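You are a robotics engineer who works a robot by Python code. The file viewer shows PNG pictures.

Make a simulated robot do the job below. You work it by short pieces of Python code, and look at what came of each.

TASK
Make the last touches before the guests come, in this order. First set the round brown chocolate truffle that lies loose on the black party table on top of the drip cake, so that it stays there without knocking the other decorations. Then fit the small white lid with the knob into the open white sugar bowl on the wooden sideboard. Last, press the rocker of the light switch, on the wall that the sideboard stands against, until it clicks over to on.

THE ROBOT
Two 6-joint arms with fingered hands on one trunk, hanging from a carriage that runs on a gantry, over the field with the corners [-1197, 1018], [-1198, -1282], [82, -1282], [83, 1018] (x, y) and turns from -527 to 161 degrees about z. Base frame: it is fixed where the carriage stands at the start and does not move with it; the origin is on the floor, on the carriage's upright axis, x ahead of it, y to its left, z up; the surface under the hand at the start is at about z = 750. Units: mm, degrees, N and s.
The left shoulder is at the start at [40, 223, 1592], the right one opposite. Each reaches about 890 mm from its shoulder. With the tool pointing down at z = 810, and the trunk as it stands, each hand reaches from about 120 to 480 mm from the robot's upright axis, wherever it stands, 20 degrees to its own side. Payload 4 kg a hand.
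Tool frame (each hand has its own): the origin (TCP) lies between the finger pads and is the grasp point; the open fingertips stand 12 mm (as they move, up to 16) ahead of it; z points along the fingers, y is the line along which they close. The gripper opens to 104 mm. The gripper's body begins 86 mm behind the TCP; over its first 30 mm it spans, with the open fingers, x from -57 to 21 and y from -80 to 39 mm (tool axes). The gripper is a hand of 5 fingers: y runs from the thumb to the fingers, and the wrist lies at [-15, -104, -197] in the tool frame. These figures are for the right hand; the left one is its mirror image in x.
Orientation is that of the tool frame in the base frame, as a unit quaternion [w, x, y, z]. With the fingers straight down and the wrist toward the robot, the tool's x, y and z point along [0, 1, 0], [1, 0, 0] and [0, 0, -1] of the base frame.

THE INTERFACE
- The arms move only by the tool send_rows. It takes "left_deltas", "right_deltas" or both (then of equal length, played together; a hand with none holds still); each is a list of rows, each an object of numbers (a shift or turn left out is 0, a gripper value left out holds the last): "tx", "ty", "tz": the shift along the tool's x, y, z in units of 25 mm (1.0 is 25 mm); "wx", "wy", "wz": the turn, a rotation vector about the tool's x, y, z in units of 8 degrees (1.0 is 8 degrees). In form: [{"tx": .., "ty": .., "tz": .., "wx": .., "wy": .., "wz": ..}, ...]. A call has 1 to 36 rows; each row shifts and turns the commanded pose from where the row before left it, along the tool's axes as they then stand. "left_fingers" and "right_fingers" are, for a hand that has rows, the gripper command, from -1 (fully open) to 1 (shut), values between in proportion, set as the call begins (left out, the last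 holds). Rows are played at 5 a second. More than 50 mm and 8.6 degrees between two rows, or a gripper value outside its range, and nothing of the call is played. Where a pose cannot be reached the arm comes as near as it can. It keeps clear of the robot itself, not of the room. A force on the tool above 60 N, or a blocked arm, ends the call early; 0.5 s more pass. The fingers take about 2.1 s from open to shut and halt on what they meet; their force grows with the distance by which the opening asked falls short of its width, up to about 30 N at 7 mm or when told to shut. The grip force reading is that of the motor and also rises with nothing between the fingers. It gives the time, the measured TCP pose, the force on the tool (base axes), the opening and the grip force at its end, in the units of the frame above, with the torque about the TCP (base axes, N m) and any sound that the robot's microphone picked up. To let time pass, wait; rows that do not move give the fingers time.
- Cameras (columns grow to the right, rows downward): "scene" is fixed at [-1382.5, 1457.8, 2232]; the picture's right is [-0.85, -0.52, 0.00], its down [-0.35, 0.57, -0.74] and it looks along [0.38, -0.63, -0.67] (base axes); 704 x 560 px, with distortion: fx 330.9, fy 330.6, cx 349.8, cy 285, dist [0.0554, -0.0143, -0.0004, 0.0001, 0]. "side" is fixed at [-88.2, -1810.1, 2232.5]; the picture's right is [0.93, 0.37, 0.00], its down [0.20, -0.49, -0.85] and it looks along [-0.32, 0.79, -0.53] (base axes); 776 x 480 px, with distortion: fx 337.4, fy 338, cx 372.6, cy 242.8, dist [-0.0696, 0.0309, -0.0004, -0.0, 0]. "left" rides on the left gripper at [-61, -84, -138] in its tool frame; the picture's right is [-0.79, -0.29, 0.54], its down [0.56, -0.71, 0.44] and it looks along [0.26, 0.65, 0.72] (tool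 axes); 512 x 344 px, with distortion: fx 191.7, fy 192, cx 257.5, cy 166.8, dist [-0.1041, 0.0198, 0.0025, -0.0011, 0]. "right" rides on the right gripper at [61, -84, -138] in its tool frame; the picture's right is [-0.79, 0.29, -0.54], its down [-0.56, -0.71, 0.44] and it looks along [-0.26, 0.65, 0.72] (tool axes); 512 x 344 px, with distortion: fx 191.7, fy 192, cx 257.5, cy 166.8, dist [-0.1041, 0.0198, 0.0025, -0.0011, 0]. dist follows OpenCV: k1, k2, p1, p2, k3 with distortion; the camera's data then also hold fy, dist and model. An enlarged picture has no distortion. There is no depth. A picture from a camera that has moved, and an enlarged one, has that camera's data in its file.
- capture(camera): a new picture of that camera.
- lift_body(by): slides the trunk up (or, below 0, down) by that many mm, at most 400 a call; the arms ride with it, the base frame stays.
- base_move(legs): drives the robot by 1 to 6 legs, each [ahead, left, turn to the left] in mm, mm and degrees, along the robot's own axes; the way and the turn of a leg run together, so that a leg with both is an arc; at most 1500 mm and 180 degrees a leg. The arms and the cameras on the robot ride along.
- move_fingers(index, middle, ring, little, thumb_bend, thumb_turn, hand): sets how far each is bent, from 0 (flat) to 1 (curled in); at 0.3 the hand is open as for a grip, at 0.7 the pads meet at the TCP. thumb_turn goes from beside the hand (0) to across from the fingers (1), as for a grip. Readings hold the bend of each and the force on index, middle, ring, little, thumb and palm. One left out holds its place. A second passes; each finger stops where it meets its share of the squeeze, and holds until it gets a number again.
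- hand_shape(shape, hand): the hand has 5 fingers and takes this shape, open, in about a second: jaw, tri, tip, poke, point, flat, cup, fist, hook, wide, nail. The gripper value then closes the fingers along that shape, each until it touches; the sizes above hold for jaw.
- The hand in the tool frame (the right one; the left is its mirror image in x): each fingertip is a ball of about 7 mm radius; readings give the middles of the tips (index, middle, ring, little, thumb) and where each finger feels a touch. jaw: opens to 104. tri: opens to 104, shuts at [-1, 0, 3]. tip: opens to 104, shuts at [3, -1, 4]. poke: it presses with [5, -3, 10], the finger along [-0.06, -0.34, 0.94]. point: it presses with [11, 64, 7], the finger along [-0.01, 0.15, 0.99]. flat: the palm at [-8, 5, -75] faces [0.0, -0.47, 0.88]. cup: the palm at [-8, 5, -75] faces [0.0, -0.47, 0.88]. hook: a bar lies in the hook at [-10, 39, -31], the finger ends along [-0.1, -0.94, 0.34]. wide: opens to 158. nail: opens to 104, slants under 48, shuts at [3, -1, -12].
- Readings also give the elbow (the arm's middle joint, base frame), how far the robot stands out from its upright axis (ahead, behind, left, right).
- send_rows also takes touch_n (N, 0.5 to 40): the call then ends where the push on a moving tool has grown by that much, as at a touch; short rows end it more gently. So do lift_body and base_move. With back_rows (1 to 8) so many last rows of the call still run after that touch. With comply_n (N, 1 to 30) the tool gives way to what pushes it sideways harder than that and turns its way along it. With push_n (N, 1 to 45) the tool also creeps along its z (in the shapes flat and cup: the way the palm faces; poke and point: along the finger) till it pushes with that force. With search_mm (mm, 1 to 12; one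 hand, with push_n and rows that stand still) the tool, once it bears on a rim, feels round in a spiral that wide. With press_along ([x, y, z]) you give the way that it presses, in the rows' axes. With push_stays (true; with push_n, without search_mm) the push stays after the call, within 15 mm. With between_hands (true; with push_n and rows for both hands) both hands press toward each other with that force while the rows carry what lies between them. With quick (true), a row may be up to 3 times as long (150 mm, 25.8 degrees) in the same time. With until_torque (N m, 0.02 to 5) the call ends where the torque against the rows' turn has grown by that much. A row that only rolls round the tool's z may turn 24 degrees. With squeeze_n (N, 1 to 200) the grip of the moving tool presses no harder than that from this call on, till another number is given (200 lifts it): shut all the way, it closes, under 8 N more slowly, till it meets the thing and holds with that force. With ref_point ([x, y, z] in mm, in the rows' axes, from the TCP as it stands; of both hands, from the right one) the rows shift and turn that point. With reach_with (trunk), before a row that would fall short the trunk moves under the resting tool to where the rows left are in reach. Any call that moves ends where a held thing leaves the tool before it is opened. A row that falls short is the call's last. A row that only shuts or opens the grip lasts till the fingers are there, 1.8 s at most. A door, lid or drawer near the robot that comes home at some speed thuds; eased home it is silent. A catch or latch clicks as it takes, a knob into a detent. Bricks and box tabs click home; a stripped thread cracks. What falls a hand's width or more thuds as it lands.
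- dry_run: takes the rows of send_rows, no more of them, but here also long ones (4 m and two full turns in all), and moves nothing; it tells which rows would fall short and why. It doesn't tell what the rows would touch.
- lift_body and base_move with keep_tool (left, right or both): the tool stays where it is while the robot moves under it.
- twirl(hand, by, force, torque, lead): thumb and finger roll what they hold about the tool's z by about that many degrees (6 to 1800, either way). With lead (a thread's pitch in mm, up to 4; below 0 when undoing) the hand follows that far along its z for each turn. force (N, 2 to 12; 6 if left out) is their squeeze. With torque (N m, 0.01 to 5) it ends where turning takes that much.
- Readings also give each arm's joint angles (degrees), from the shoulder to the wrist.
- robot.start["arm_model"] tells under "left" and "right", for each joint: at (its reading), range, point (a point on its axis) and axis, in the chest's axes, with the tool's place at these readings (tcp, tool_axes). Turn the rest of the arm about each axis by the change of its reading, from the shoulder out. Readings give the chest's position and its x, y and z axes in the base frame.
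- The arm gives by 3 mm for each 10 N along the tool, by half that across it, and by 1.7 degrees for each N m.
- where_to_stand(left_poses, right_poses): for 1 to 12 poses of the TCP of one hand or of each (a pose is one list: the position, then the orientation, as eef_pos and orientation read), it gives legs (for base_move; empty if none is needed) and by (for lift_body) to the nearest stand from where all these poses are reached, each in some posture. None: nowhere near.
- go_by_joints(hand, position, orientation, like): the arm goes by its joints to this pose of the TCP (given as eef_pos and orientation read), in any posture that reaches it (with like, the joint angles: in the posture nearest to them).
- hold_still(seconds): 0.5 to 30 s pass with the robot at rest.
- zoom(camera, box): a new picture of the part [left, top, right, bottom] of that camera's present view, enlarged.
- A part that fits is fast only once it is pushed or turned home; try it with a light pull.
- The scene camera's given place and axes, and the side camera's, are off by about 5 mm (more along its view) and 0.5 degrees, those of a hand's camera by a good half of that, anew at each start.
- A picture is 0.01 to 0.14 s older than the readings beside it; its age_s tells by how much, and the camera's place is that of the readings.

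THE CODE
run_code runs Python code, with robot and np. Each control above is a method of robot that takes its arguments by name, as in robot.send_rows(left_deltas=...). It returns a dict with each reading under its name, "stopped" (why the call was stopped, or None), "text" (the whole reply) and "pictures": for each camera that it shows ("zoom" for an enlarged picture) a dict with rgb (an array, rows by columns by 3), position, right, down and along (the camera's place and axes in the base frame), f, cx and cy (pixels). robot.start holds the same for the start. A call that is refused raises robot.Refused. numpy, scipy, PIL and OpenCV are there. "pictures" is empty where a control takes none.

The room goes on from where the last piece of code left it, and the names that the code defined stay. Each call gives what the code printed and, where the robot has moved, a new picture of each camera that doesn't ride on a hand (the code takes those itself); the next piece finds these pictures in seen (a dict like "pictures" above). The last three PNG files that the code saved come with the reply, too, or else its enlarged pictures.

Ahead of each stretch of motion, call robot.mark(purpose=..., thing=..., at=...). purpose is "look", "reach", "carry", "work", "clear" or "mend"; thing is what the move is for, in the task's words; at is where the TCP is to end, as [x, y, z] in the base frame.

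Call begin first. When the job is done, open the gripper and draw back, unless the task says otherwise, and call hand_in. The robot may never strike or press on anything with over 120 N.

Request:
begin()

```text
The code runs in /workdir/runs/start0.
clock: 0.0
left_eef_pos: [316.4, 390.4, 1130.3]
left_orientation: [0.0, 0.707, 0.707, 0.001]
left_ft_force: [-0.4, 0.2, 0.3]
left_ft_torque: [-0.01, 0.03, -0.03]
left_width: 103.8
left_gripper_force: 0.1
left_shape: jaw
left_bend: [0.3, 0.3, 0.3, 0.3, 0.3, 0.98]
left_finger forces: [0.0, 0.0, 0.1, 0.0, 0.1, 0.0]
left_fingertips: [[-10.7, 57.8, 3.1], [9.4, 58.9, 4.1], [31.2, 59.1, -0.2], [55.0, 54.4, -17.6], [-0.3, -59.0, 2.7]]
left_joint angles: [-41.3, 47.2, 0.0, 127.1, 12.0, -45.7, 38.1]
left_elbow: [-92.2, 473.5, 1398.1]
right_eef_pos: [646.4, 27.1, 1084.7]
right_orientation: [0.001, 0.707, 0.707, 0.0]
right_ft_force: [-0.8, -0.3, 0.5]
right_ft_torque: [-0.04, -0.01, 0.03]
right_width: 103.9
right_gripper_force: 0.0
right_shape: jaw
right_bend: [0.3, 0.3, 0.3, 0.3, 0.3, 0.98]
right_finger forces: [0.0, 0.1, 0.1, 0.0, 0.1, 0.0]
right_fingertips: [[11.2, 57.5, 3.6], [-10.5, 59.4, 4.1], [-30.3, 58.6, -0.4], [-55.2, 55.2, -18.0], [-0.3, -58.3, 1.7]]
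right_joint angles: [36.6, -17.7, 0.0, 47.1, 156.3, 49.2, -164.1]
right_elbow: [260.0, -120.0, 1346.8]
trunk travel left (down, up): [-765.0, 35.0]
robot x, y, heading: [1.6, 3.1, 0.5]
stands out: [723.0, 166.0, 556.0, 293.0]
chest position: [0.7, -1.0, 1593.4]
chest axes: [[1.0, 0.0, 0.0], [0.0, 1.0, 0.0], [0.0, 0.0, 1.0]]
at 0 s; pictures: scene, side
```

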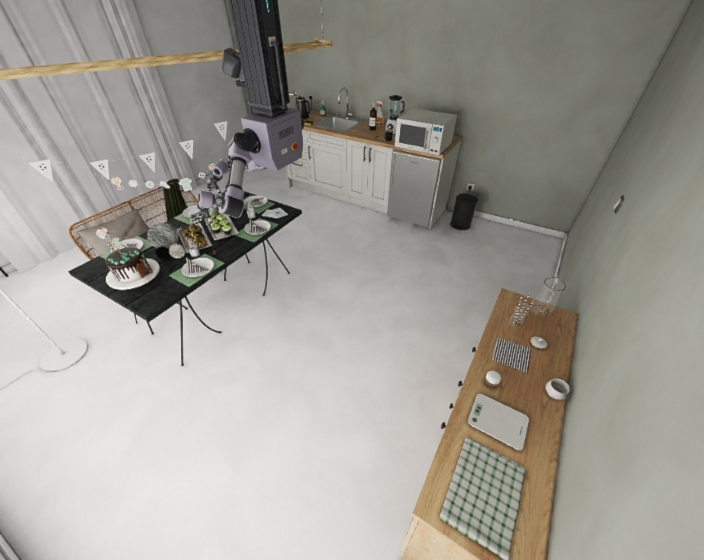

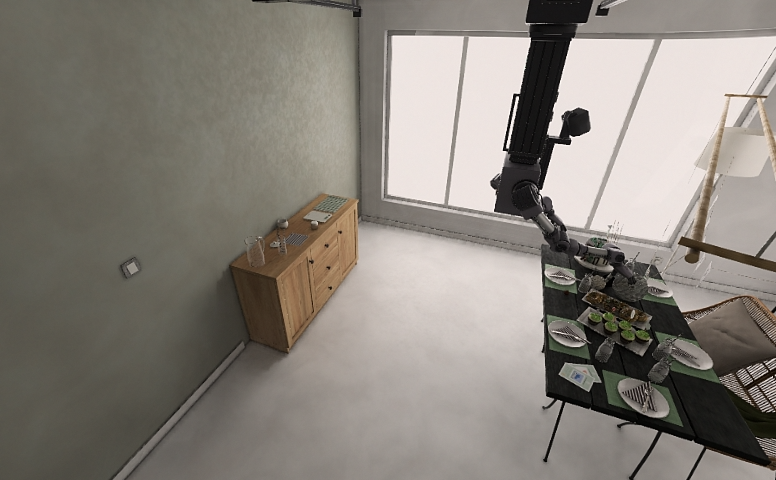

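```python
from PIL import Image
import json
print(robot.start.keys())
for k,v in robot.start['pictures'].items():
    print(k,{a:b for a,b in v.items() if a!='rgb'})
print(robot.start['arm_model'])
def save(p,name,scale=1):
    im=Image.fromarray(p['rgb'])
    if scale!=1: im=im.resize((int(im.width*scale),int(im.height*scale)),Image.LANCZOS)
    im.save(name)
z1=robot.zoom(camera='scene',box=[90,180,270,310])['pictures']['zoom']; save(z1,'z1.png')
L0=robot.capture(camera='left')['pictures']['left']; save(L0,'L0.png',2)
R0=robot.capture(camera='right')['pictures']['right']; save(R0,'R0.png',2)
print({a:b for a,b in z1.items() if a!='rgb'},z1['rgb'].shape)
print({a:b for a,b in L0.items() if a!='rgb'})
```

```text
dict_keys(['stopped', 'text', 'clock', 'left_eef_pos', 'left_orientation', 'left_ft_force', 'left_ft_torque', 'left_width', 'left_gripper_force', 'left_shape', 'left_bend', 'left_finger forces', 'left_fingertips', 'left_joint angles', 'left_elbow', 'right_eef_pos', 'right_orientation', 'right_ft_force', 'right_ft_torque', 'right_width', 'right_gripper_force', 'right_shape', 'right_bend', 'right_finger forces', 'right_fingertips', 'right_joint angles', 'right_elbow', 'trunk travel left (down, up)', 'robot x, y, heading', 'stands out', 'chest position', 'chest axes', 'pictures', 'arm_model'])
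scene {'position': array([-1382.5,  1457.8,  2232. ]), 'right': array([-0.8543, -0.5198,  0.    ]), 'down': array([-0.3497,  0.5748, -0.7398]), 'along': array([ 0.3846, -0.632 , -0.6728]), 'f': 330.9, 'cx': 349.8, 'cy': 285.0, 'fy': 330.6, 'dist': array([ 0.0554, -0.0143, -0.0004,  0.0001,  0.    ]), 'model': 'radial', 'age_s': 0.109}
right {'position': array([ 563. ,   87.9, 1220.1]), 'right': array([ 0.2887, -0.7894,  0.5417]), 'down': array([-0.7055, -0.5579, -0.437 ]), 'along': array([ 0.6472, -0.256 , -0.718 ]), 'f': 191.7, 'cx': 257.5, 'cy': 166.8, 'fy': 192.0, 'dist': array([-0.1041,  0.0198,  0.0025, -0.0011,  0.    ]), 'model': 'radial', 'age_s': 0.106}
left {'position': array([ 231.2,  328.5, 1266.5]), 'right': array([-0.288 , -0.7898, -0.5415]), 'down': array([-0.7062,  0.5571, -0.4369]), 'along': array([ 0.6468,  0.2566, -0.7182]), 'f': 191.7, 'cx': 257.5, 'cy': 166.8, 'fy': 192.0, 'dist': array([-0.1041,  0.0198,  0.0025, -0.0011,  0.    ]), 'model': 'radial', 'age_s': 0.104}
side {'position': array([  -88.2, -1810.1,  2232.5]), 'right': array([0.9279, 0.3728, 0.    ]), 'down': array([ 0.1969, -0.4901, -0.8492]), 'along': array([-0.3166,  0.7879, -0.5281]), 'f': 337.4, 'cx': 372.6, 'cy': 242.8, 'fy': 338.0, 'dist': array([-0.0696,  0.0309, -0.0004, -0.    ,  0.    ]), 'model': 'radial', 'age_s': 0.095}
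{'left': {'at': [-41.3, 47.15, 0.0, 127.11, 12.01, -45.74, 38.11], 'range': [[-66.0, 170.0], [-23.0, 147.0], [0.0, 0.0], [2.0, 144.0], [-164.0, 164.0], [-115.0, 115.0], [-172.0, 172.0]], 'point': [[40.0, 152.3, 0.0], [40.0, 223.0, 0.0], [-6.3, 298.7, -52.7], [-91.7, 475.3, -195.8], [-2.9, 449.3, -241.7], [210.7, 405.6, -264.3], [243.8, 405.6, -308.2]], 'axis': [[0.0, -1.0, 0.0], [0.7512, 0.0, -0.66], [0.0, 0.0, 0.0], [-0.4839, -0.6801, -0.5508], [-0.8699, 0.4424, 0.2181], [-0.4931, -0.7868, -0.3711], [-0.6018, 0.0005, 0.7987]], 'slides': [False, False, False, False, False, False, False], 'tcp': [315.1, 390.5, -461.5], 'tool_axes': [[0.0003, 1.0, -0.0004], [1.0, -0.0003, 0.0], [0.0, -0.0004, -1.0]]}, 'right': {'at': [36.56, -17.72, 0.0, 47.13, 156.27, 49.18, -164.12], 'range': [[-66.0, 170.0], [-23.0, 147.0], [0.0, 0.0], [2.0, 144.0], [-164.0, 164.0], [-115.0, 115.0], [-172.0, 172.0]], 'point': [[40.0, -152.4, 0.0], [40.0, -223.0, 0.0], [98.6, -191.6, -79.0], [259.6, -118.2, -245.2], [352.0, -91.0, -282.8], [543.0, 12.7, -310.7], [576.1, 12.7, -354.7]], 'axis': [[0.0, -1.0, 0.0], [-0.8032, 0.0, -0.5957], [0.0, 0.0, 0.0], [0.1813, -0.9525, -0.2445], [0.9747, 0.2071, -0.084], [-0.2186, 0.9618, -0.1648], [0.6018, -0.0001, -0.7987]], 'slides': [False, False, False, False, False, False, False], 'tcp': [647.4, 27.7, -508.0], 'tool_axes': [[0.0, 1.0, -0.0001], [1.0, 0.0, 0.0], [0.0, -0.0001, -1.0]]}}
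{'position': array([-1382.5,  1457.8,  2232. ]), 'right': array([-0.8543, -0.5198,  0.    ]), 'down': array([-0.3497,  0.5748, -0.7398]), 'along': array([ 0.3846, -0.632 , -0.6728]), 'f': 1340.2, 'cx': 1024.2, 'cy': 442.0, 'age_s': 0.109} (563, 704, 3)
{'position': array([ 231.2,  328.5, 1266.5]), 'right': array([-0.288 , -0.7898, -0.5415]), 'down': array([-0.7062,  0.5571, -0.4369]), 'along': array([ 0.6468,  0.2566, -0.7182]), 'f': 191.7, 'cx': 257.5, 'cy': 166.8, 'fy': 192.0, 'dist': array([-0.1041,  0.0198,  0.0025, -0.0011,  0.    ]), 'model': 'radial', 'age_s': 0.104}
at 0 s; pictures: z1.png, L0.png, R0.png
```

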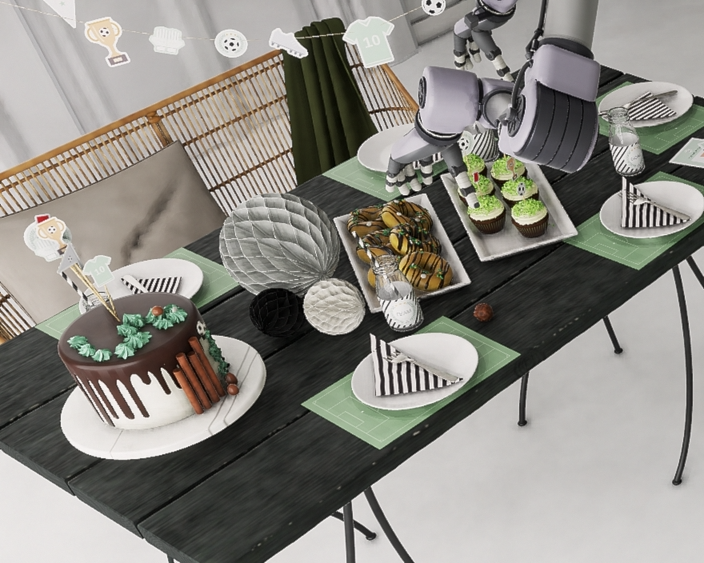

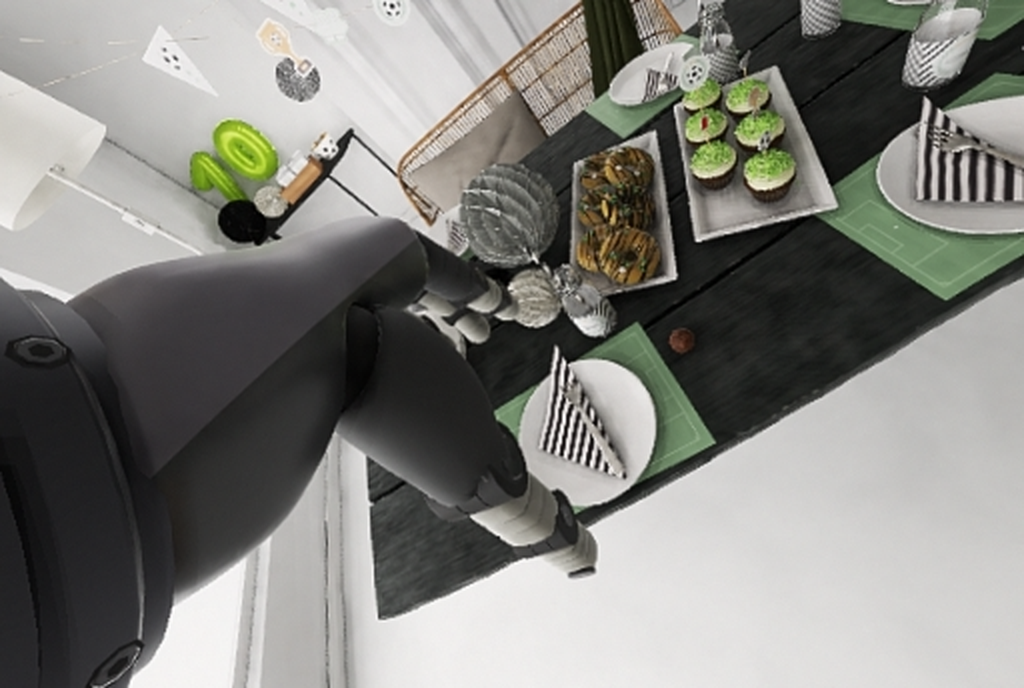

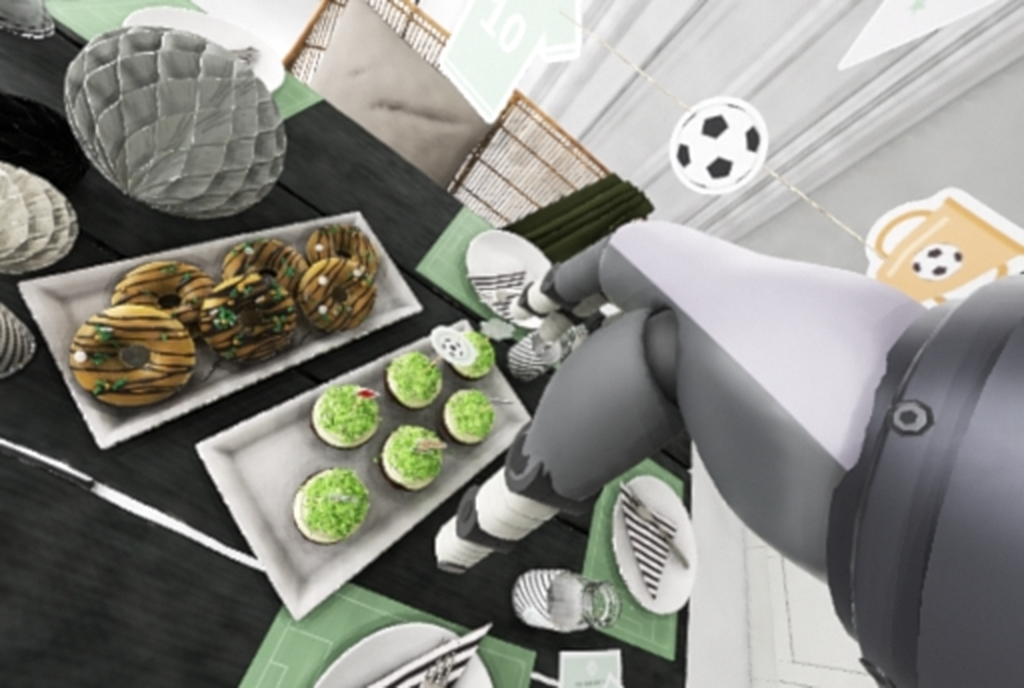

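```python
import cv2
from scipy.spatial.transform import Rotation as Rot
def ray(p,u,v):
    if 'dist' in p and p.get('dist') is not None:
        K=np.array([[p['f'],0,p['cx']],[0,p.get('fy',p['f']),p['cy']],[0,0,1]])
        xy=cv2.undistortPointsIter(np.array([[[u,v]]],float),K,np.array(p['dist']),None,None,(3,100,1e-9))[0,0]
    else:
        xy=np.array([(u-p['cx'])/p['f'],(v-p['cy'])/p.get('fy',p['f'])])
    d=xy[0]*np.array(p['right'])+xy[1]*np.array(p['down'])+np.array(p['along'])
    return np.array(p['position'],float),d/np.linalg.norm(d)
def onz(p,u,v,z):
    o,d=ray(p,u,v); return o+d*(z-o[2])/d[2]
def onax(p,u,v,ax,val):
    o,d=ray(p,u,v); return o+d*(val-o[ax])/d[ax]
def tri(*obs):
    A=np.zeros((3,3));b=np.zeros(3);rs=[]
    for p,u,v in obs:
        o,d=ray(p,u,v);M=np.eye(3)-np.outer(d,d);A+=M;b+=M@o;rs.append((o,M))
    X=np.linalg.solve(A,b)
    return X,[round(float(np.linalg.norm(M@(X-o))),1) for o,M in rs]
def proj(p,X):
    d=np.array(X,float)-p['position']
    c=np.array([d@p['right'],d@p['down'],d@p['along']])
    if 'dist' in p:
        K=np.array([[p['f'],0,p['cx']],[0,p.get('fy',p['f']),p['cy']],[0,0,1]])
        return cv2.projectPoints(c[None],np.zeros(3),np.zeros(3),K,np.array(p['dist']))[0][0,0]
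    return np.array([p['f']*c[0]/c[2]+p['cx'],p['f']*c[1]/c[2]+p['cy']])
def zoom(cam,box,name=None):
    z=robot.zoom(camera=cam,box=[int(b) for b in box])['pictures']['zoom']
    if name: save(z,name)
    return z
np.set_printoptions(precision=1,suppress=True)
zc=zoom('scene',[100,228,165,293],'zc.png')
zs=zoom('side',[560,215,640,295],'zs.png')
zl=zoom('left',[300,140,385,205],'zl.png')
print(zc['rgb'].shape,zs['rgb'].shape,zl['rgb'].shape)
print(tri((L0,681/2,340/2),(z1,483,312)))
```

```text
(563, 704, 3) (481, 776, 3) (346, 512, 3)
(array([499.9, 282.4, 752.1]), [2.4, 2.4])
at 0 s; pictures: zc.png, zs.png, zl.png
```

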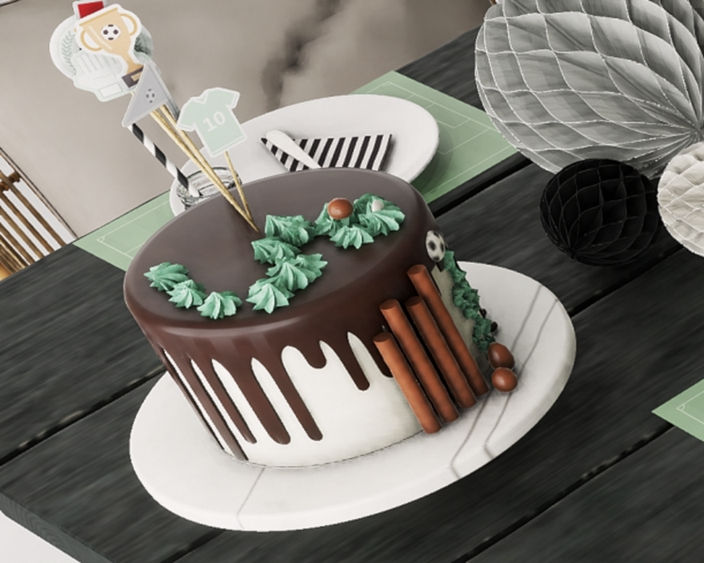

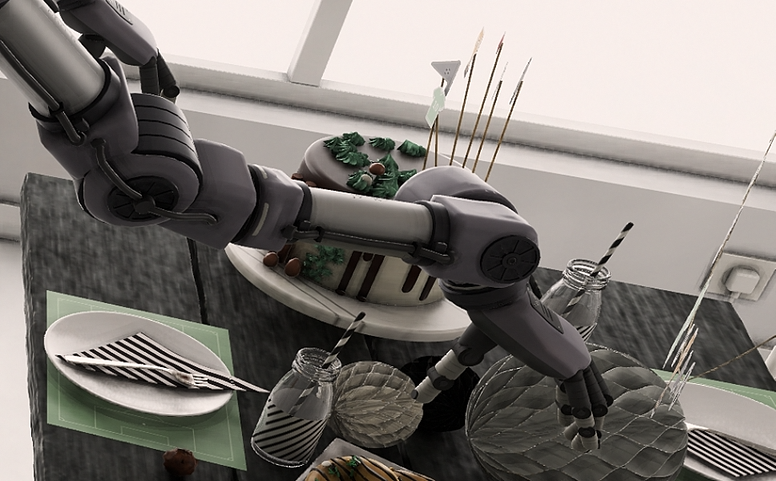

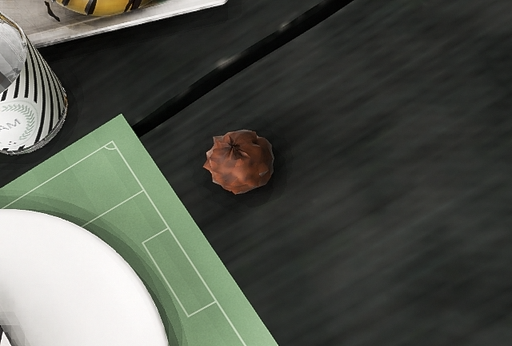

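```python
zt=zoom('scene',[195,240,235,270],'zt.png')
print('truffle',tri((zl,240,161),(z1,483,312),(zs,179,463)),tri((zl,240,161),(zs,179,463)))
X=onz(zl,240,161,765);print(X,'diam',66/zl['f']*np.dot(X-zl['position'],zl['along']))
print('cake ball',tri((zc,339,208),(zs,377,169)))
print('plate ball 1',tri((zc,503,379),(zs,271,259)))
print('plate ball 2',tri((zc,501,355),(zs,294,267)))
print('flag',tri((zc,212,122),(zs,435,108)))
print('mat corner',tri((z1,521,355),(zl,122,114)),tri((z1,444,316),(zl,122,114),(zs,246,470)))
print('bottle',tri((z1,383,263),(zs,317,360)))
zb=zoom('scene',[475,320,585,410],'zb.png')
zb2=zoom('side',[235,195,335,275],'zb2.png')
```

```text
truffle (array([492.7, 284.6, 758.5]), [3.9, 2.1, 2.2]) (array([492.6, 283.7, 760.8]), [2.8, 2.8])
[493.6 284.2 765. ] diam 35.30263465335854
cake ball (array([687.6, 708.5, 954.4]), [1.1, 1.1])
plate ball 1 (array([612.2, 691. , 811.9]), [1.5, 1.5])
plate ball 2 (array([634.9, 675.7, 815.1]), [1.8, 1.8])
flag (array([ 729.4,  740.5, 1033.7]), [0.1, 0.1])
mat corner (array([545.1, 278.7, 663. ]), [78.1, 78.1]) (array([567.2, 318.8, 743.9]), [4.7, 4.8, 1.4])
bottle (array([603.3, 370.9, 876.5]), [1.2, 1.2])
at 0 s; pictures: zt.png, zb.png, zb2.png
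```

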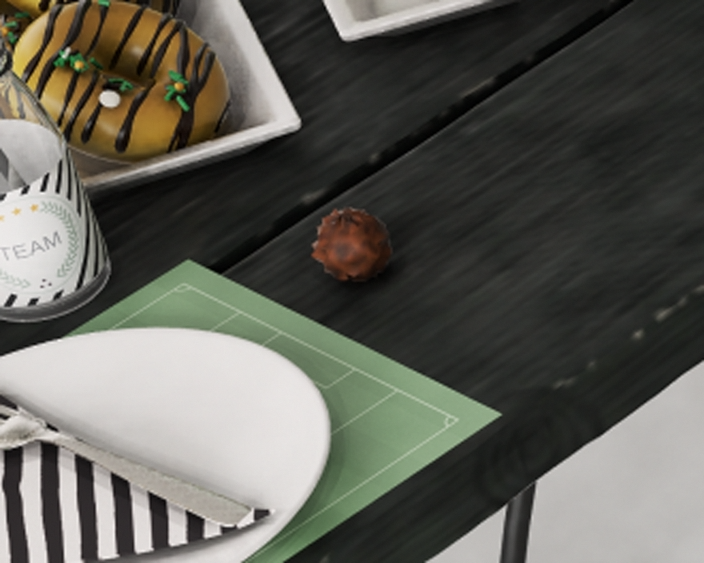

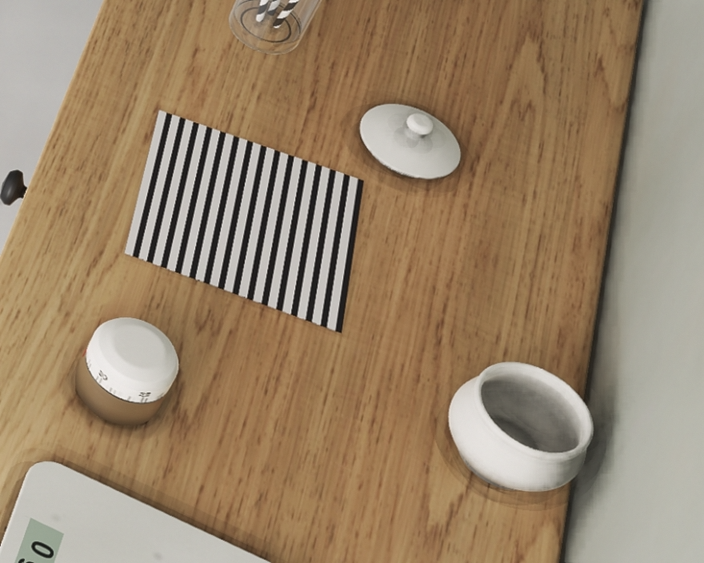

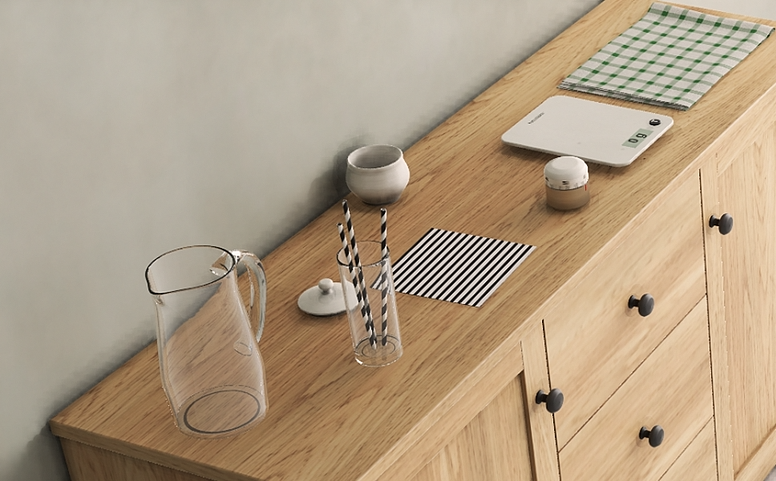

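```python
print('knob',tri((zb,419,123),(zb2,326,284)))
print('bowl rim centre',tri((zb,533,408),(zb2,375,156)))
print('napkin',tri((zb,160,110),(zb2,478,307)),tri((zb,126,255),(zb2,535,246)),tri((zb,341,332),(zb2,433,227)))
print('timer',tri((zb,131,347),(zb2,566,165)))
zw=zoom('scene',[600,185,640,220],'zw.png')
zw2=zoom('side',[110,250,150,285],'zw2.png')
zc2=zoom('scene',[104,238,152,276],'zc2.png')
```

```text
knob (array([-1653.9,    -6.8,   835.2]), [3.0, 3.0])
bowl rim centre (array([-1760.7,   266.7,   869.6]), [2.8, 2.8])
napkin (array([-1466.6,    60.5,   803.4]), [2.4, 2.4]) (array([-1479.3,   227.2,   802.6]), [2.0, 2.0]) (array([-1640.3,   216.2,   805.2]), [3.7, 3.7])
timer (array([-1499.7,   358.6,   860.5]), [1.4, 1.4])
at 0 s; pictures: zw.png, zw2.png, zc2.png
```

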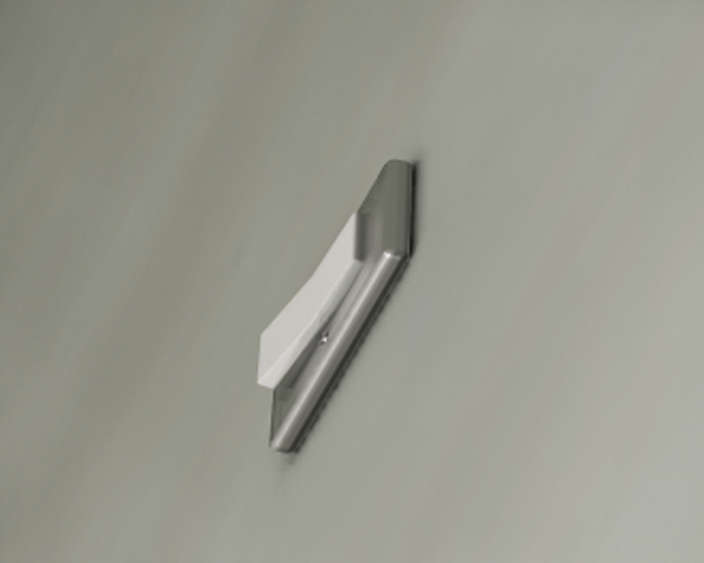

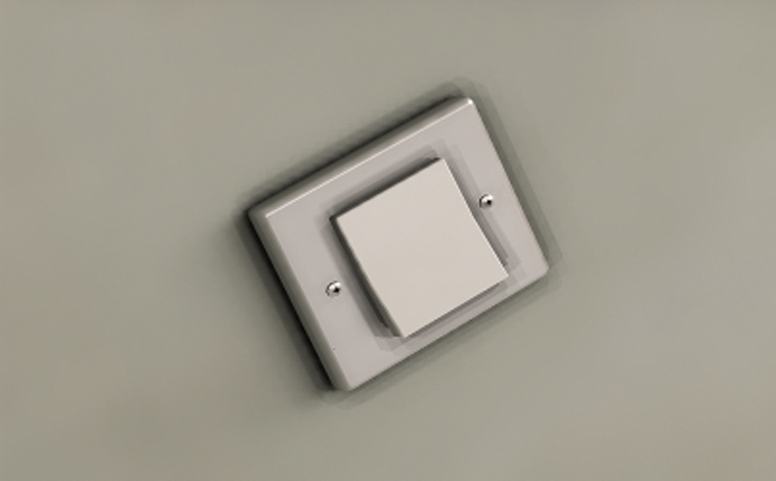

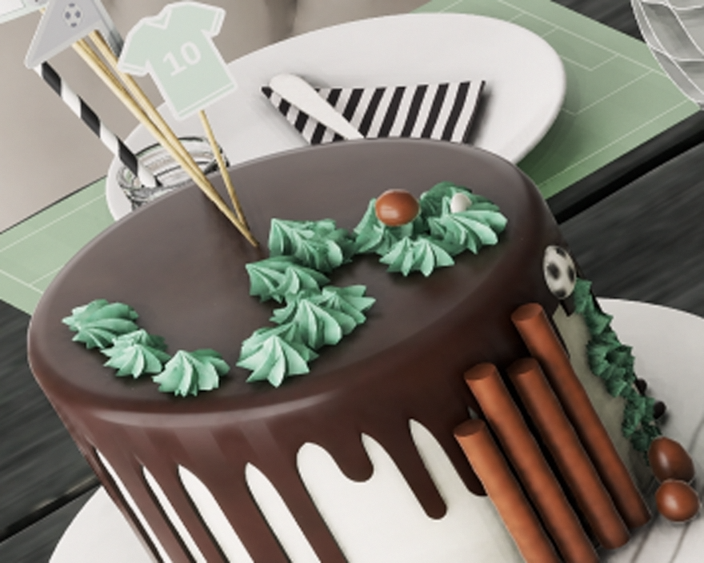

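```python
def projv(p,X):
    d=np.asarray(X,float)-p['position']
    c=np.stack([d@p['right'],d@p['down'],d@p['along']],-1)
    x=c[...,0]/c[...,2];y=c[...,1]/c[...,2]
    if 'dist' in p:
        k1,k2,p1,p2,k3=p['dist'];r2=x*x+y*y;s=1+k1*r2+k2*r2*r2+k3*r2**3
        x,y=x*s+2*p1*x*y+p2*(r2+2*x*x),y*s+p1*(r2+2*y*y)+2*p2*x*y
    return np.stack([p['f']*x+p['cx'],p.get('fy',p['f'])*y+p['cy']],-1)
def topview(p,xr,yr,z,s=2.5,step=20):
    # picture up = +x, picture left = +y
    xs=np.arange(xr[1],xr[0],-1/s);ys=np.arange(yr[1],yr[0],-1/s)
    X,Y=np.meshgrid(xs,ys,indexing='ij')
    uv=projv(p,np.stack([X,Y,np.full_like(X,z)],-1)).astype(np.float32)
    im=cv2.remap(p['rgb'],uv[...,0],uv[...,1],cv2.INTER_CUBIC).copy()
    for x in range(int(np.ceil(xr[0]/step)*step),int(xr[1]),step):
        r=int((xr[1]-x)*s);cv2.line(im,(0,r),(8,r),(255,255,0),1);cv2.putText(im,str(x),(10,r+4),0,0.35,(255,255,0),1)
        for y in range(int(np.ceil(yr[0]/step)*step),int(yr[1]),step):
            cv2.circle(im,(int((yr[1]-y)*s),r),1,(255,255,0),-1)
    for y in range(int(np.ceil(yr[0]/step)*step),int(yr[1]),step):
        c=int((yr[1]-y)*s);cv2.putText(im,str(y),(c-10,12),0,0.35,(255,255,0),1)
    return im
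zs2=zoom('side',[584,222,624,256],'zs2.png')
a=topview(zc2,(600,880),(630,900),937);b=topview(zs2,(600,880),(630,900),937)
Image.fromarray(np.hstack([a,b])).save('top.png')
```

```text
at 0 s; pictures: zs2.png, top.png
```

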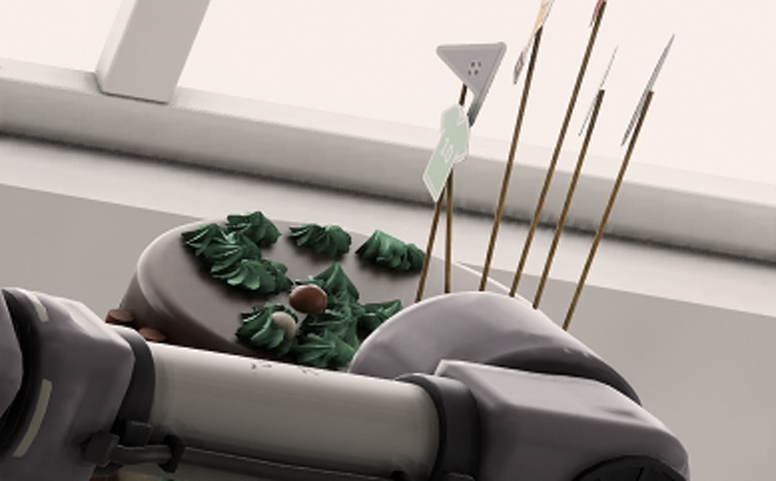

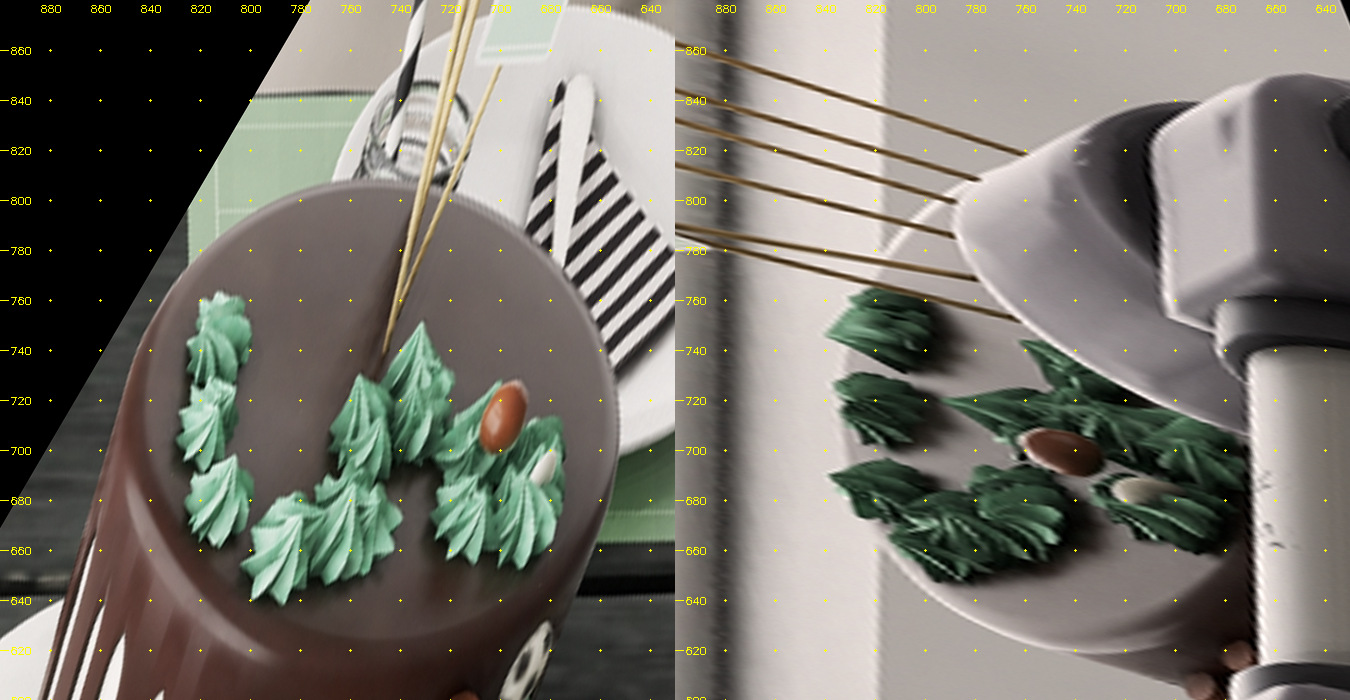

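```python
zk=zoom('scene',[98,224,138,266],'zk.png')
zk2=zoom('side',[594,215,634,250],'zk2.png')
zg=zoom('side',[600,80,776,380],'zg.png')
```

```text
at 0 s; pictures: zk.png, zk2.png, zg.png
```

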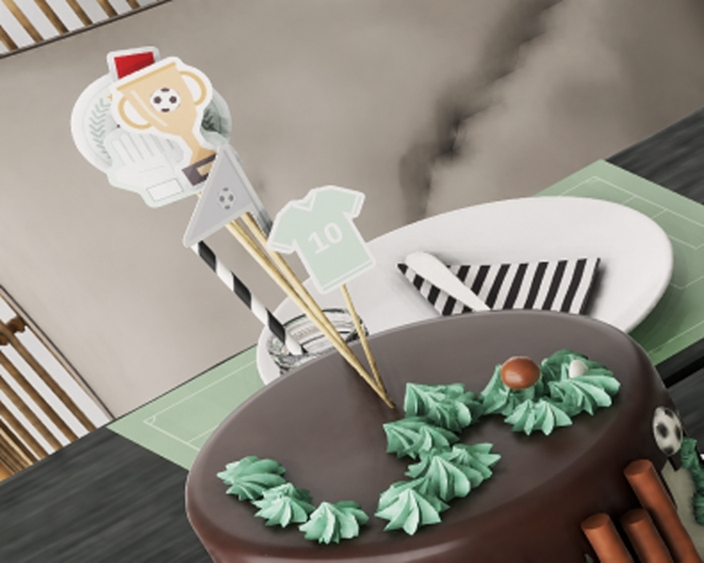

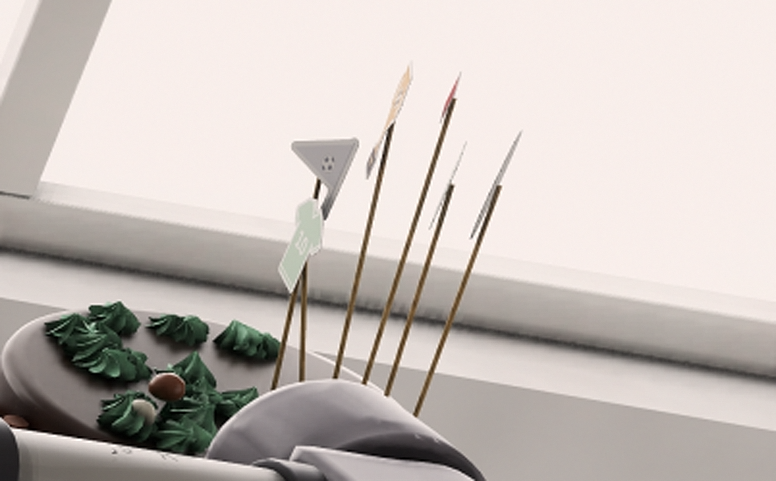

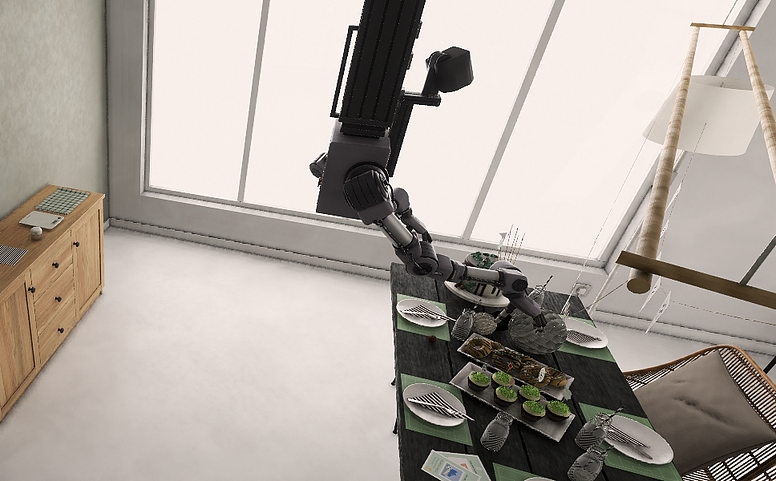

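```python
for n,a,b in [('shirt',(322,238),(302,243)),('tri ball',(226,197),(328,164)),('tri left',(185,245),(292,144)),('tri top',(227,145),(357,140)),('trophy',(163,105),(397,108)),('red',(133,62),(454,92)),('glove',(150,165),(448,186)),('laurel',(140,115),(497,186))]:
    print(n,tri((zk,*a),(zk2,*b)))
# garland: ball and shirt
print('garland ball',tri((z1,434,3),(R0,718/2,145/2)))
print('garland shirt',tri((z1,372,42),(R0,503/2,25/2)))
for uv in [(107,42),(168,40),(231,43),(288,43)]: print(onax(z1,*uv,0,830))
print('switch screw',tri((zw,325,338),(zw2,487,202)))
print('rocker tl',tri((zw,357,210),(zw2,336,217)),'tr',tri((zw,356,260),(zw2,442,159)),'br',tri((zw,258,383),(zw2,509,276)),'bl',tri((zw,260,337),(zw2,403,336)))
print('plate tr',tri((zw,388,255),(zw2,471,100)),'br',tri((zw,272,446),(zw2,548,268)))
S0=robot.start['pictures']['scene']
print('lamp base',onz(S0,62,355,0))
print('table corners',onz(S0,69,272,750),onz(S0,150,320,750),onz(S0,302,211,750))
```

```text
shirt (array([ 729.2,  740.7, 1035.4]), [1.0, 1.0])
tri ball (array([ 733.6,  765.8, 1071.2]), [0.9, 0.9])
tri left (array([ 723. ,  794. , 1066.2]), [1.5, 1.5])
tri top (array([ 737.3,  753.8, 1091.8]), [1.8, 1.8])
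trophy (array([ 752.1,  762.9, 1111.1]), [0.3, 0.3])
red (array([ 771.3,  758.8, 1125.7]), [0.5, 0.5])
glove (array([ 789.9,  768. , 1069.2]), [0.1, 0.1])
laurel (array([ 806.8,  755. , 1081.2]), [1.9, 1.9])
garland ball (array([ 729.5,   30.6, 1193.7]), [0.5, 0.5])
garland shirt (array([ 790.1,  135.3, 1151. ]), [4.2, 4.2])
[ 830.   535.  1300.5]
[ 830.   448.4 1268.4]
[ 830.   355.3 1225. ]
[ 830.   262.4 1186.8]
switch screw (array([-1804.2,  -950. ,  1200.5]), [2.6, 2.6])
rocker tl (array([-1800.7, -1002.2,  1229.3]), [2.6, 2.6]) tr (array([-1801.5,  -959.4,  1228.1]), [2.7, 2.7]) br (array([-1793.9,  -959.3,  1173.6]), [2.7, 2.7]) bl (array([-1794.2, -1002.1,  1173.6]), [1.9, 1.9])
plate tr (array([-1806.3,  -938.5,  1241.3]), [2.6, 2.6]) br (array([-1805.6,  -939. ,  1160. ]), [2.3, 2.3])
lamp base [1410.9 1250.9    0. ]
table corners [1148.4  938.7  750. ] [307.2 936.4 750. ] [ 325.9 -542.   750. ]
at 0 s; pictures: none, as the robot has not moved
```

```python
from scipy.optimize import least_squares
AM=robot.start['arm_model']
def fk(side,q,pts=False):
    m=AM[side];R=np.eye(3);t=np.zeros(3);P=[]
    for i in range(7):
        p=np.array(m['point'][i]);P.append(R@p+t)
        ax=np.array(m['axis'][i])
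        if np.linalg.norm(ax)<.5: continue
        Ri=Rot.from_rotvec(ax/np.linalg.norm(ax)*np.radians(q[i]-m['at'][i])).as_matrix()
        t=R@(p-Ri@p)+t;R=R@Ri
    T=R@np.array(m['tcp'])+t;A=R@np.array(m['tool_axes']).T
    return (T,A,P) if pts else (T,A)
def Rz(a): return Rot.from_euler('z',a,degrees=True).as_matrix()
def Rx(a): return Rot.from_euler('x',a,degrees=True).as_matrix()
def Ry(a): return Rot.from_euler('y',a,degrees=True).as_matrix()
DOWN=np.array([[0,1,0],[1,0,0],[0,0,-1.]]).T
def quat(R): 
    x,y,z,w=Rot.from_matrix(R).as_quat();return [float(w),float(x),float(y),float(z)]
def mat(q): return Rot.from_quat([q[1],q[2],q[3],q[0]]).as_matrix()
IDX=[0,1,3,4,5,6]
def ik(side,pos,R,stand,q0,lim=True):
    # stand=(x,y,heading,chest z)
    B=Rz(stand[2]);pc=B.T@(np.array(pos)-np.array([stand[0],stand[1],stand[3]]));Rc=B.T@R
    rg=np.array(AM[side]['range'])[IDX]
    def f(v):
        q=np.zeros(7);q[IDX]=v;T,A=fk(side,q)
        return np.r_[T-pc,200*Rot.from_matrix(A.T@Rc).as_rotvec()]
    v0=np.array(q0,float)[IDX]
    s=least_squares(f,np.clip(v0,rg[:,0]+.1,rg[:,1]-.1),bounds=(rg[:,0],rg[:,1])) if lim else least_squares(f,v0)
    q=np.zeros(7);q[IDX]=s.x
    P=fk(side,q,True)[2]
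    return q,round(float(np.linalg.norm(s.fun)),1),B@P[3]+np.array([stand[0],stand[1],stand[3]])
qR=robot.start['right_joint angles'];qA=[20,20,0,70,-20,-49,15]
Rg=Rz(10)@Rx(15)@DOWN
print(Rg*100)
for st in [(78,650,0,1420),(78,600,0,1380),(78,550,15,1420),(78,450,25,1420),(78,720,0,1440)]:
    print(st)
    for P in [(493,284,772),(493,284,900),(600,550,1030),(745,690,1030),(745,690,960)]:
        print('  ',P,ik('right',P,Rg,st,qR)[:2],ik('right',P,Rg,st,qA))
print(robot.where_to_stand(right_poses=[[493,284,772]+quat(Rg),[745,690,960]+quat(Rg),[745,690,1030]+quat(Rg)])['text'])
```

```text
[[-16.8  98.5  -4.5]
 [ 95.1  17.4  25.5]
 [ 25.9   0.  -96.6]]
(78, 650, 0, 1420)
   (493, 284, 772) (array([ -16.6,   24.1,    0. ,   76.1,  164. ,   -0.6, -136.4]), 121.3) (array([ -3.5,  22.8,   0. ,  76.4,  54.8, -44.2, -27.2]), 0.0, array([ 128.7,  293.5, 1101.6]))
   (493, 284, 900) (array([-40.3,  72.2,   0. , 109.8, 164. ,   1.9, -85.9]), 105.9) (array([-12.5,  33.8,   0. , 104. ,  49.7, -52.9,  -3. ]), 0.0, array([  85.8,  235.5, 1134.3]))
   (600, 550, 1030) (array([  11.3,  -14.7,    0. ,  108.7,  164. ,   83.6, -172. ]), 84.9) (array([ 13.1, -20.5,   0. , 106.9,  -1.1, -85.3,  -6.8]), 0.0, array([ 220.5,  547.6, 1112.9]))
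   (745, 690, 1030) (array([  37.8,  -20.1,    0. ,   63.8,  164. ,   64.2, -172. ]), 45.1) (array([ 42.9, -23. ,   0. ,  54.1,  -1.1, -62.5,   4.8]), 20.1, array([ 356. ,  561.5, 1208.8]))
   (745, 690, 960) (array([  38.6,  -18.1,    0. ,   50. ,  164. ,   51.4, -168.9]), 45.3) (array([ 41.7, -23. ,   0. ,  42.6,  -4.9, -48.9,   6.6]), 6.8, array([ 351.3,  561.5, 1203.7]))
(78, 600, 0, 1380)
   (493, 284, 772) (array([ -20.5,   19.9,    0. ,   90.6,  164. ,   12.7, -141.4]), 122.7) (array([ -8.1,  18.6,   0. ,  90.6,  42.5, -49.2, -15.1]), 0.0, array([ 102.2,  267.3, 1052.8]))
   (493, 284, 900) (array([-44.9,  92.3,   0. , 121.2, 164. ,  11.1, -67.9]), 101.1) (array([-12.7,  28.5,   0. , 114.5,  40.6, -61.4,   4.3]), 0.0, array([  81.4,  212.9, 1078.3]))
   (600, 550, 1030) (array([  15.7,  -19.8,    0. ,  108.7,  164. ,   89.8, -172. ]), 73.8) (array([ 18. , -23. ,   0. , 106.4,   1.3, -91.5,  -5.2]), 27.1, array([ 244.5,  511.5, 1088.1]))
   (745, 690, 1030) (array([  43.2,  -23. ,    0. ,   59.7,  164. ,   66.2, -169.9]), 34.3) (array([ 53. , -23. ,   0. ,  42.8,   6.5, -63.3,   5.6]), 50.1, array([ 389.2,  511.5, 1213.5]))
   (745, 690, 960) (array([  41.3,  -21.9,    0. ,   50.4,  164. ,   54.7, -168.3]), 33.8) (array([ 54.1, -23. ,   0. ,  27. ,   4.7, -47.7,   5.6]), 38.3, array([ 392.4,  511.5, 1219. ]))
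(78, 550, 15, 1420)
   (493, 284, 772) (array([ -28.9,   29.5,    0. ,   86.9,  164. ,    3.6, -120.4]), 77.0) (array([-21.7,  21.8,   0. ,  90.9,  38.4, -31.4,  -0.9]), 0.0, array([ 120.4,  198. , 1112.1]))
   (493, 284, 900) (array([-47.5,  71. ,   0. , 115.7, 164. ,  14.2, -79.1]), 56.6) (array([-32.9,  35.7,   0. , 116.2,  28.7, -39.7,  25.9]), 0.0, array([ 104.2,  118.3, 1169. ]))
   (600, 550, 1030) (array([   6. ,  -11.7,    0. ,  116.8,  164. ,   83.7, -172. ]), 55.9) (array([  7.9, -21.4,   0. , 112.5,  -9.7, -81.7,   3.6]), 0.0, array([ 213.2,  485.4, 1106.8]))
   (745, 690, 1030) (array([  36. ,  -13.7,    0. ,   69.6,  164. ,   66.3, -161.5]), 35.8) (array([ 37.3, -21.9,   0. ,  63.1, -14.8, -62.5,  19.6]), 0.0, array([ 351. ,  525.5, 1184.3]))
   (745, 690, 960) (array([  35.7,  -12.2,    0. ,   57.5,  164. ,   54.1, -158.5]), 35.0) (array([ 36.6, -19.9,   0. ,  51.4, -14.4, -50.3,  21.8]), 0.0, array([ 354.1,  514.3, 1178.5]))
(78, 450, 25, 1420)
   (493, 284, 772) (array([ -31.4,   24. ,    0. ,   93.5,  164. ,   14.7, -120. ]), 54.4) (array([-27.1,  12.7,   0. ,  94.9,  16. , -28.2,  18.5]), 0.0, array([ 126.3,  142.9, 1107.4]))
   (493, 284, 900) (array([-46.9,  54. ,   0. , 121.3, 164. ,  25.7, -90. ]), 52.7) (array([-36.2,  21.9,   0. , 121.2,  11. , -44.2,  34.4]), 0.0, array([ 113.9,   79.2, 1144.4]))
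   (600, 550, 1030) (array([   6.7,  -10.6,    0. ,  115.4,  164. ,   82. , -163.2]), 35.4) (array([  8.9, -23. ,   0. , 109.2, -15.9, -78.4,  12.6]), 9.1, array([ 223. ,  420. , 1111.7]))
   (745, 690, 1030) (array([  39.9,  -10.4,    0. ,   63.7,  164. ,   64.2, -152.2]), 23.7) (array([ 40.8, -19.8,   0. ,  56.2, -20.3, -59.2,  32.1]), 0.0, array([ 371.5,  469.8, 1194.7]))
   (745, 690, 960) (array([  40.3,   -9.1,    0. ,   50.4,  164. ,   51.5, -149.1]), 21.5) (array([ 41. , -18. ,   0. ,  42.8, -21.6, -46.4,  36.7]), 0.0, array([ 378.8,  461.5, 1192.8]))
(78, 720, 0, 1440)
   (493, 284, 772) (array([  4.2,  28.6,   0. ,  58.7,  71.3, -44. , -44.5]), 0.0) (array([  4.2,  28.6,   0. ,  58.7,  71.3, -44. , -44.5]), 0.0, array([ 170.3,  332.4, 1140.8]))
   (493, 284, 900) (array([-10.4,  41.2,   0. ,  92.4,  64.3, -47.6, -14. ]), 0.0) (array([-10.4,  41.2,   0. ,  92.4,  64.3, -47.6, -14. ]), 0.0, array([ 101.2,  270.4, 1179.8]))
   (600, 550, 1030) (array([   8.8,   -7.6,    0. ,  109.9,  164. ,   80.6, -172. ]), 103.1) (array([ 11.5,  -6.1,   0. , 107.7,  12.4, -84.2,  -3. ]), 0.0, array([ 216.2,  533.7, 1110.8]))
   (745, 690, 1030) (array([  35.1,  -15.2,    0. ,   67.6,  164. ,   65.2, -172. ]), 63.1) (array([ 37. , -19.4,   0. ,  63.2,  -1.7, -64.3,   2. ]), 0.0, array([ 337.6,  611.5, 1199.2]))
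   (745, 690, 960) (array([  35.5,  -13.5,    0. ,   54.2,  164. ,   52.3, -170.2]), 62.3) (array([ 37.3, -17.5,   0. ,  50.3,   0.6, -51.7,   1. ]), 0.0, array([ 341. ,  600.5, 1197.4]))
legs: [[79.4, 525.1, 0.0], [0.0, 0.0, 30.0]]
by: -300.0
at 0 s; pictures: scene, side
```

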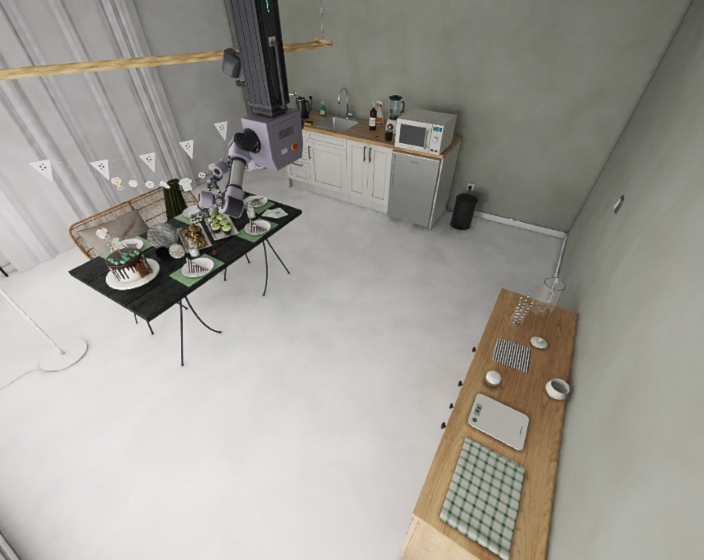

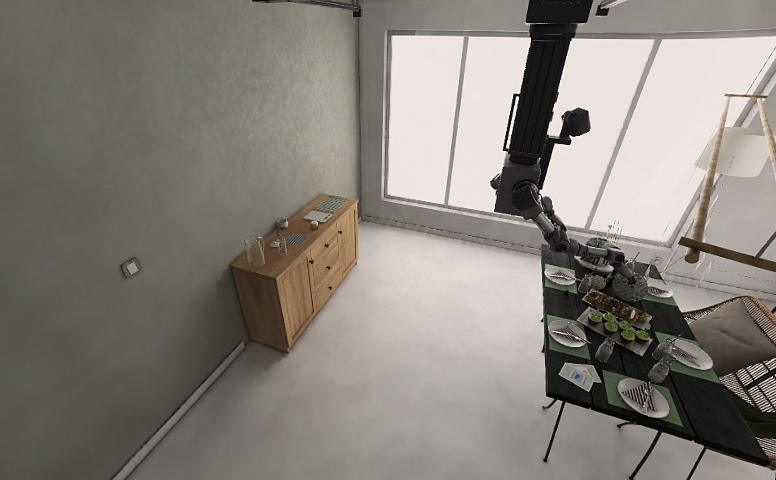

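```python
st=(76,650,10,1423)
for P in [(493,284,772),(493,284,880),(493,284,915),(560,450,1030),(620,570,1040),(745,690,1030),(745,690,960)]:
    print('  ',P,ik('right',P,Rg,st,qA))
Ppre=np.array([493,284,890.])
qpre=ik('right',Ppre,Rg,st,qA)[0]
T,A=fk('right',qpre);T0=T+np.array([0.7,-1,1593.4]);print(T0,qpre,quat(A))
hp=np.array([[0,0,0],[11,60,10],[-55,60,0],[0,-60,5],[61,-84,-138],[-15,74,-60],[-15,-104,-197]])
for s in np.linspace(0,1,11):
    q=np.array(qR)*(1-s)+qpre*s;T,A_=fk('right',q);W=(A_@hp.T).T+T+[0,0,1593]
    print(round(s,1),W[0],'max x',W[:,0].max().round(),'min z',W[:,2].min().round(), 'max y',W[:,1].max().round())
```

```text
(493, 284, 772) (array([-15.8,  31.6,   0. ,  80.9,  62.1, -32.8, -19.8]), 0.0, array([ 135.4,  250.9, 1132.8]))
   (493, 284, 880) (array([-28.8,  45.7,   0. , 103.9,  51.5, -32.5,   8.9]), 0.0, array([ 109. ,  179.5, 1197.6]))
   (493, 284, 915) (array([-33.8,  53.1,   0. , 109.6,  48.3, -29.7,  19.8]), 0.0, array([ 113.7,  150.7, 1234.6]))
   (560, 450, 1030) (array([ -5.1,  19.7,   0. , 125.9,  26.3, -79.2,  18.6]), 0.0, array([ 175.6,  323.6, 1097.5]))
   (620, 570, 1040) (array([ 11.7, -10.1,   0. , 111.6,   2.9, -85.9,   4.5]), 0.0, array([ 240.4,  513.7, 1097.3]))
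   (745, 690, 1030) (array([ 34.3, -17.5,   0. ,  71.1,  -6. , -67.6,  10.3]), 0.0, array([ 342.8,  575.5, 1168.8]))
   (745, 690, 960) (array([ 33. , -15.8,   0. ,  60.5,  -4.6, -55.7,  10.4]), 0.0, array([ 340.6,  565.1, 1161.8]))
[ 347.8 -433.9 1060.4] [-30.1  47.6   0.  105.6  50.7 -31.9  11.7] [-0.09229595587199717, 0.7010573846196005, 0.7010573846196005, 0.09229595587199703]
0.0 [ 647.6   27.5 1085.1] max x 722.0 min z 1075.0 max y 89.0
0.1 [ 662.3  -81.  1049. ] max x 724.0 min z 1033.0 max y 6.0
0.2 [ 660.3 -181.4 1032.3] max x 719.0 min z 1006.0 max y -78.0
0.3 [ 645.2 -264.3 1031.8] max x 700.0 min z 996.0 max y -154.0
0.4 [ 620.5 -324.9 1040.5] max x 672.0 min z 999.0 max y -220.0
0.5 [ 588.1 -363.5 1050.9] max x 638.0 min z 1007.0 max y -275.0
0.6 [ 548.6 -385.1 1057.6] max x 600.0 min z 1015.0 max y -320.0
0.7 [ 502.4 -397.2 1059. ] max x 557.0 min z 1021.0 max y -356.0
0.8 [ 451.  -406.7 1057.2] max x 510.0 min z 1027.0 max y -384.0
0.9 [ 397.7 -418.2 1056.3] max x 460.0 min z 1038.0 max y -402.0
1.0 [ 347.1 -432.9 1060. ] max x 421.0 min z 1046.0 max y -410.0
at 0 s; pictures: none, as the robot has not moved
```

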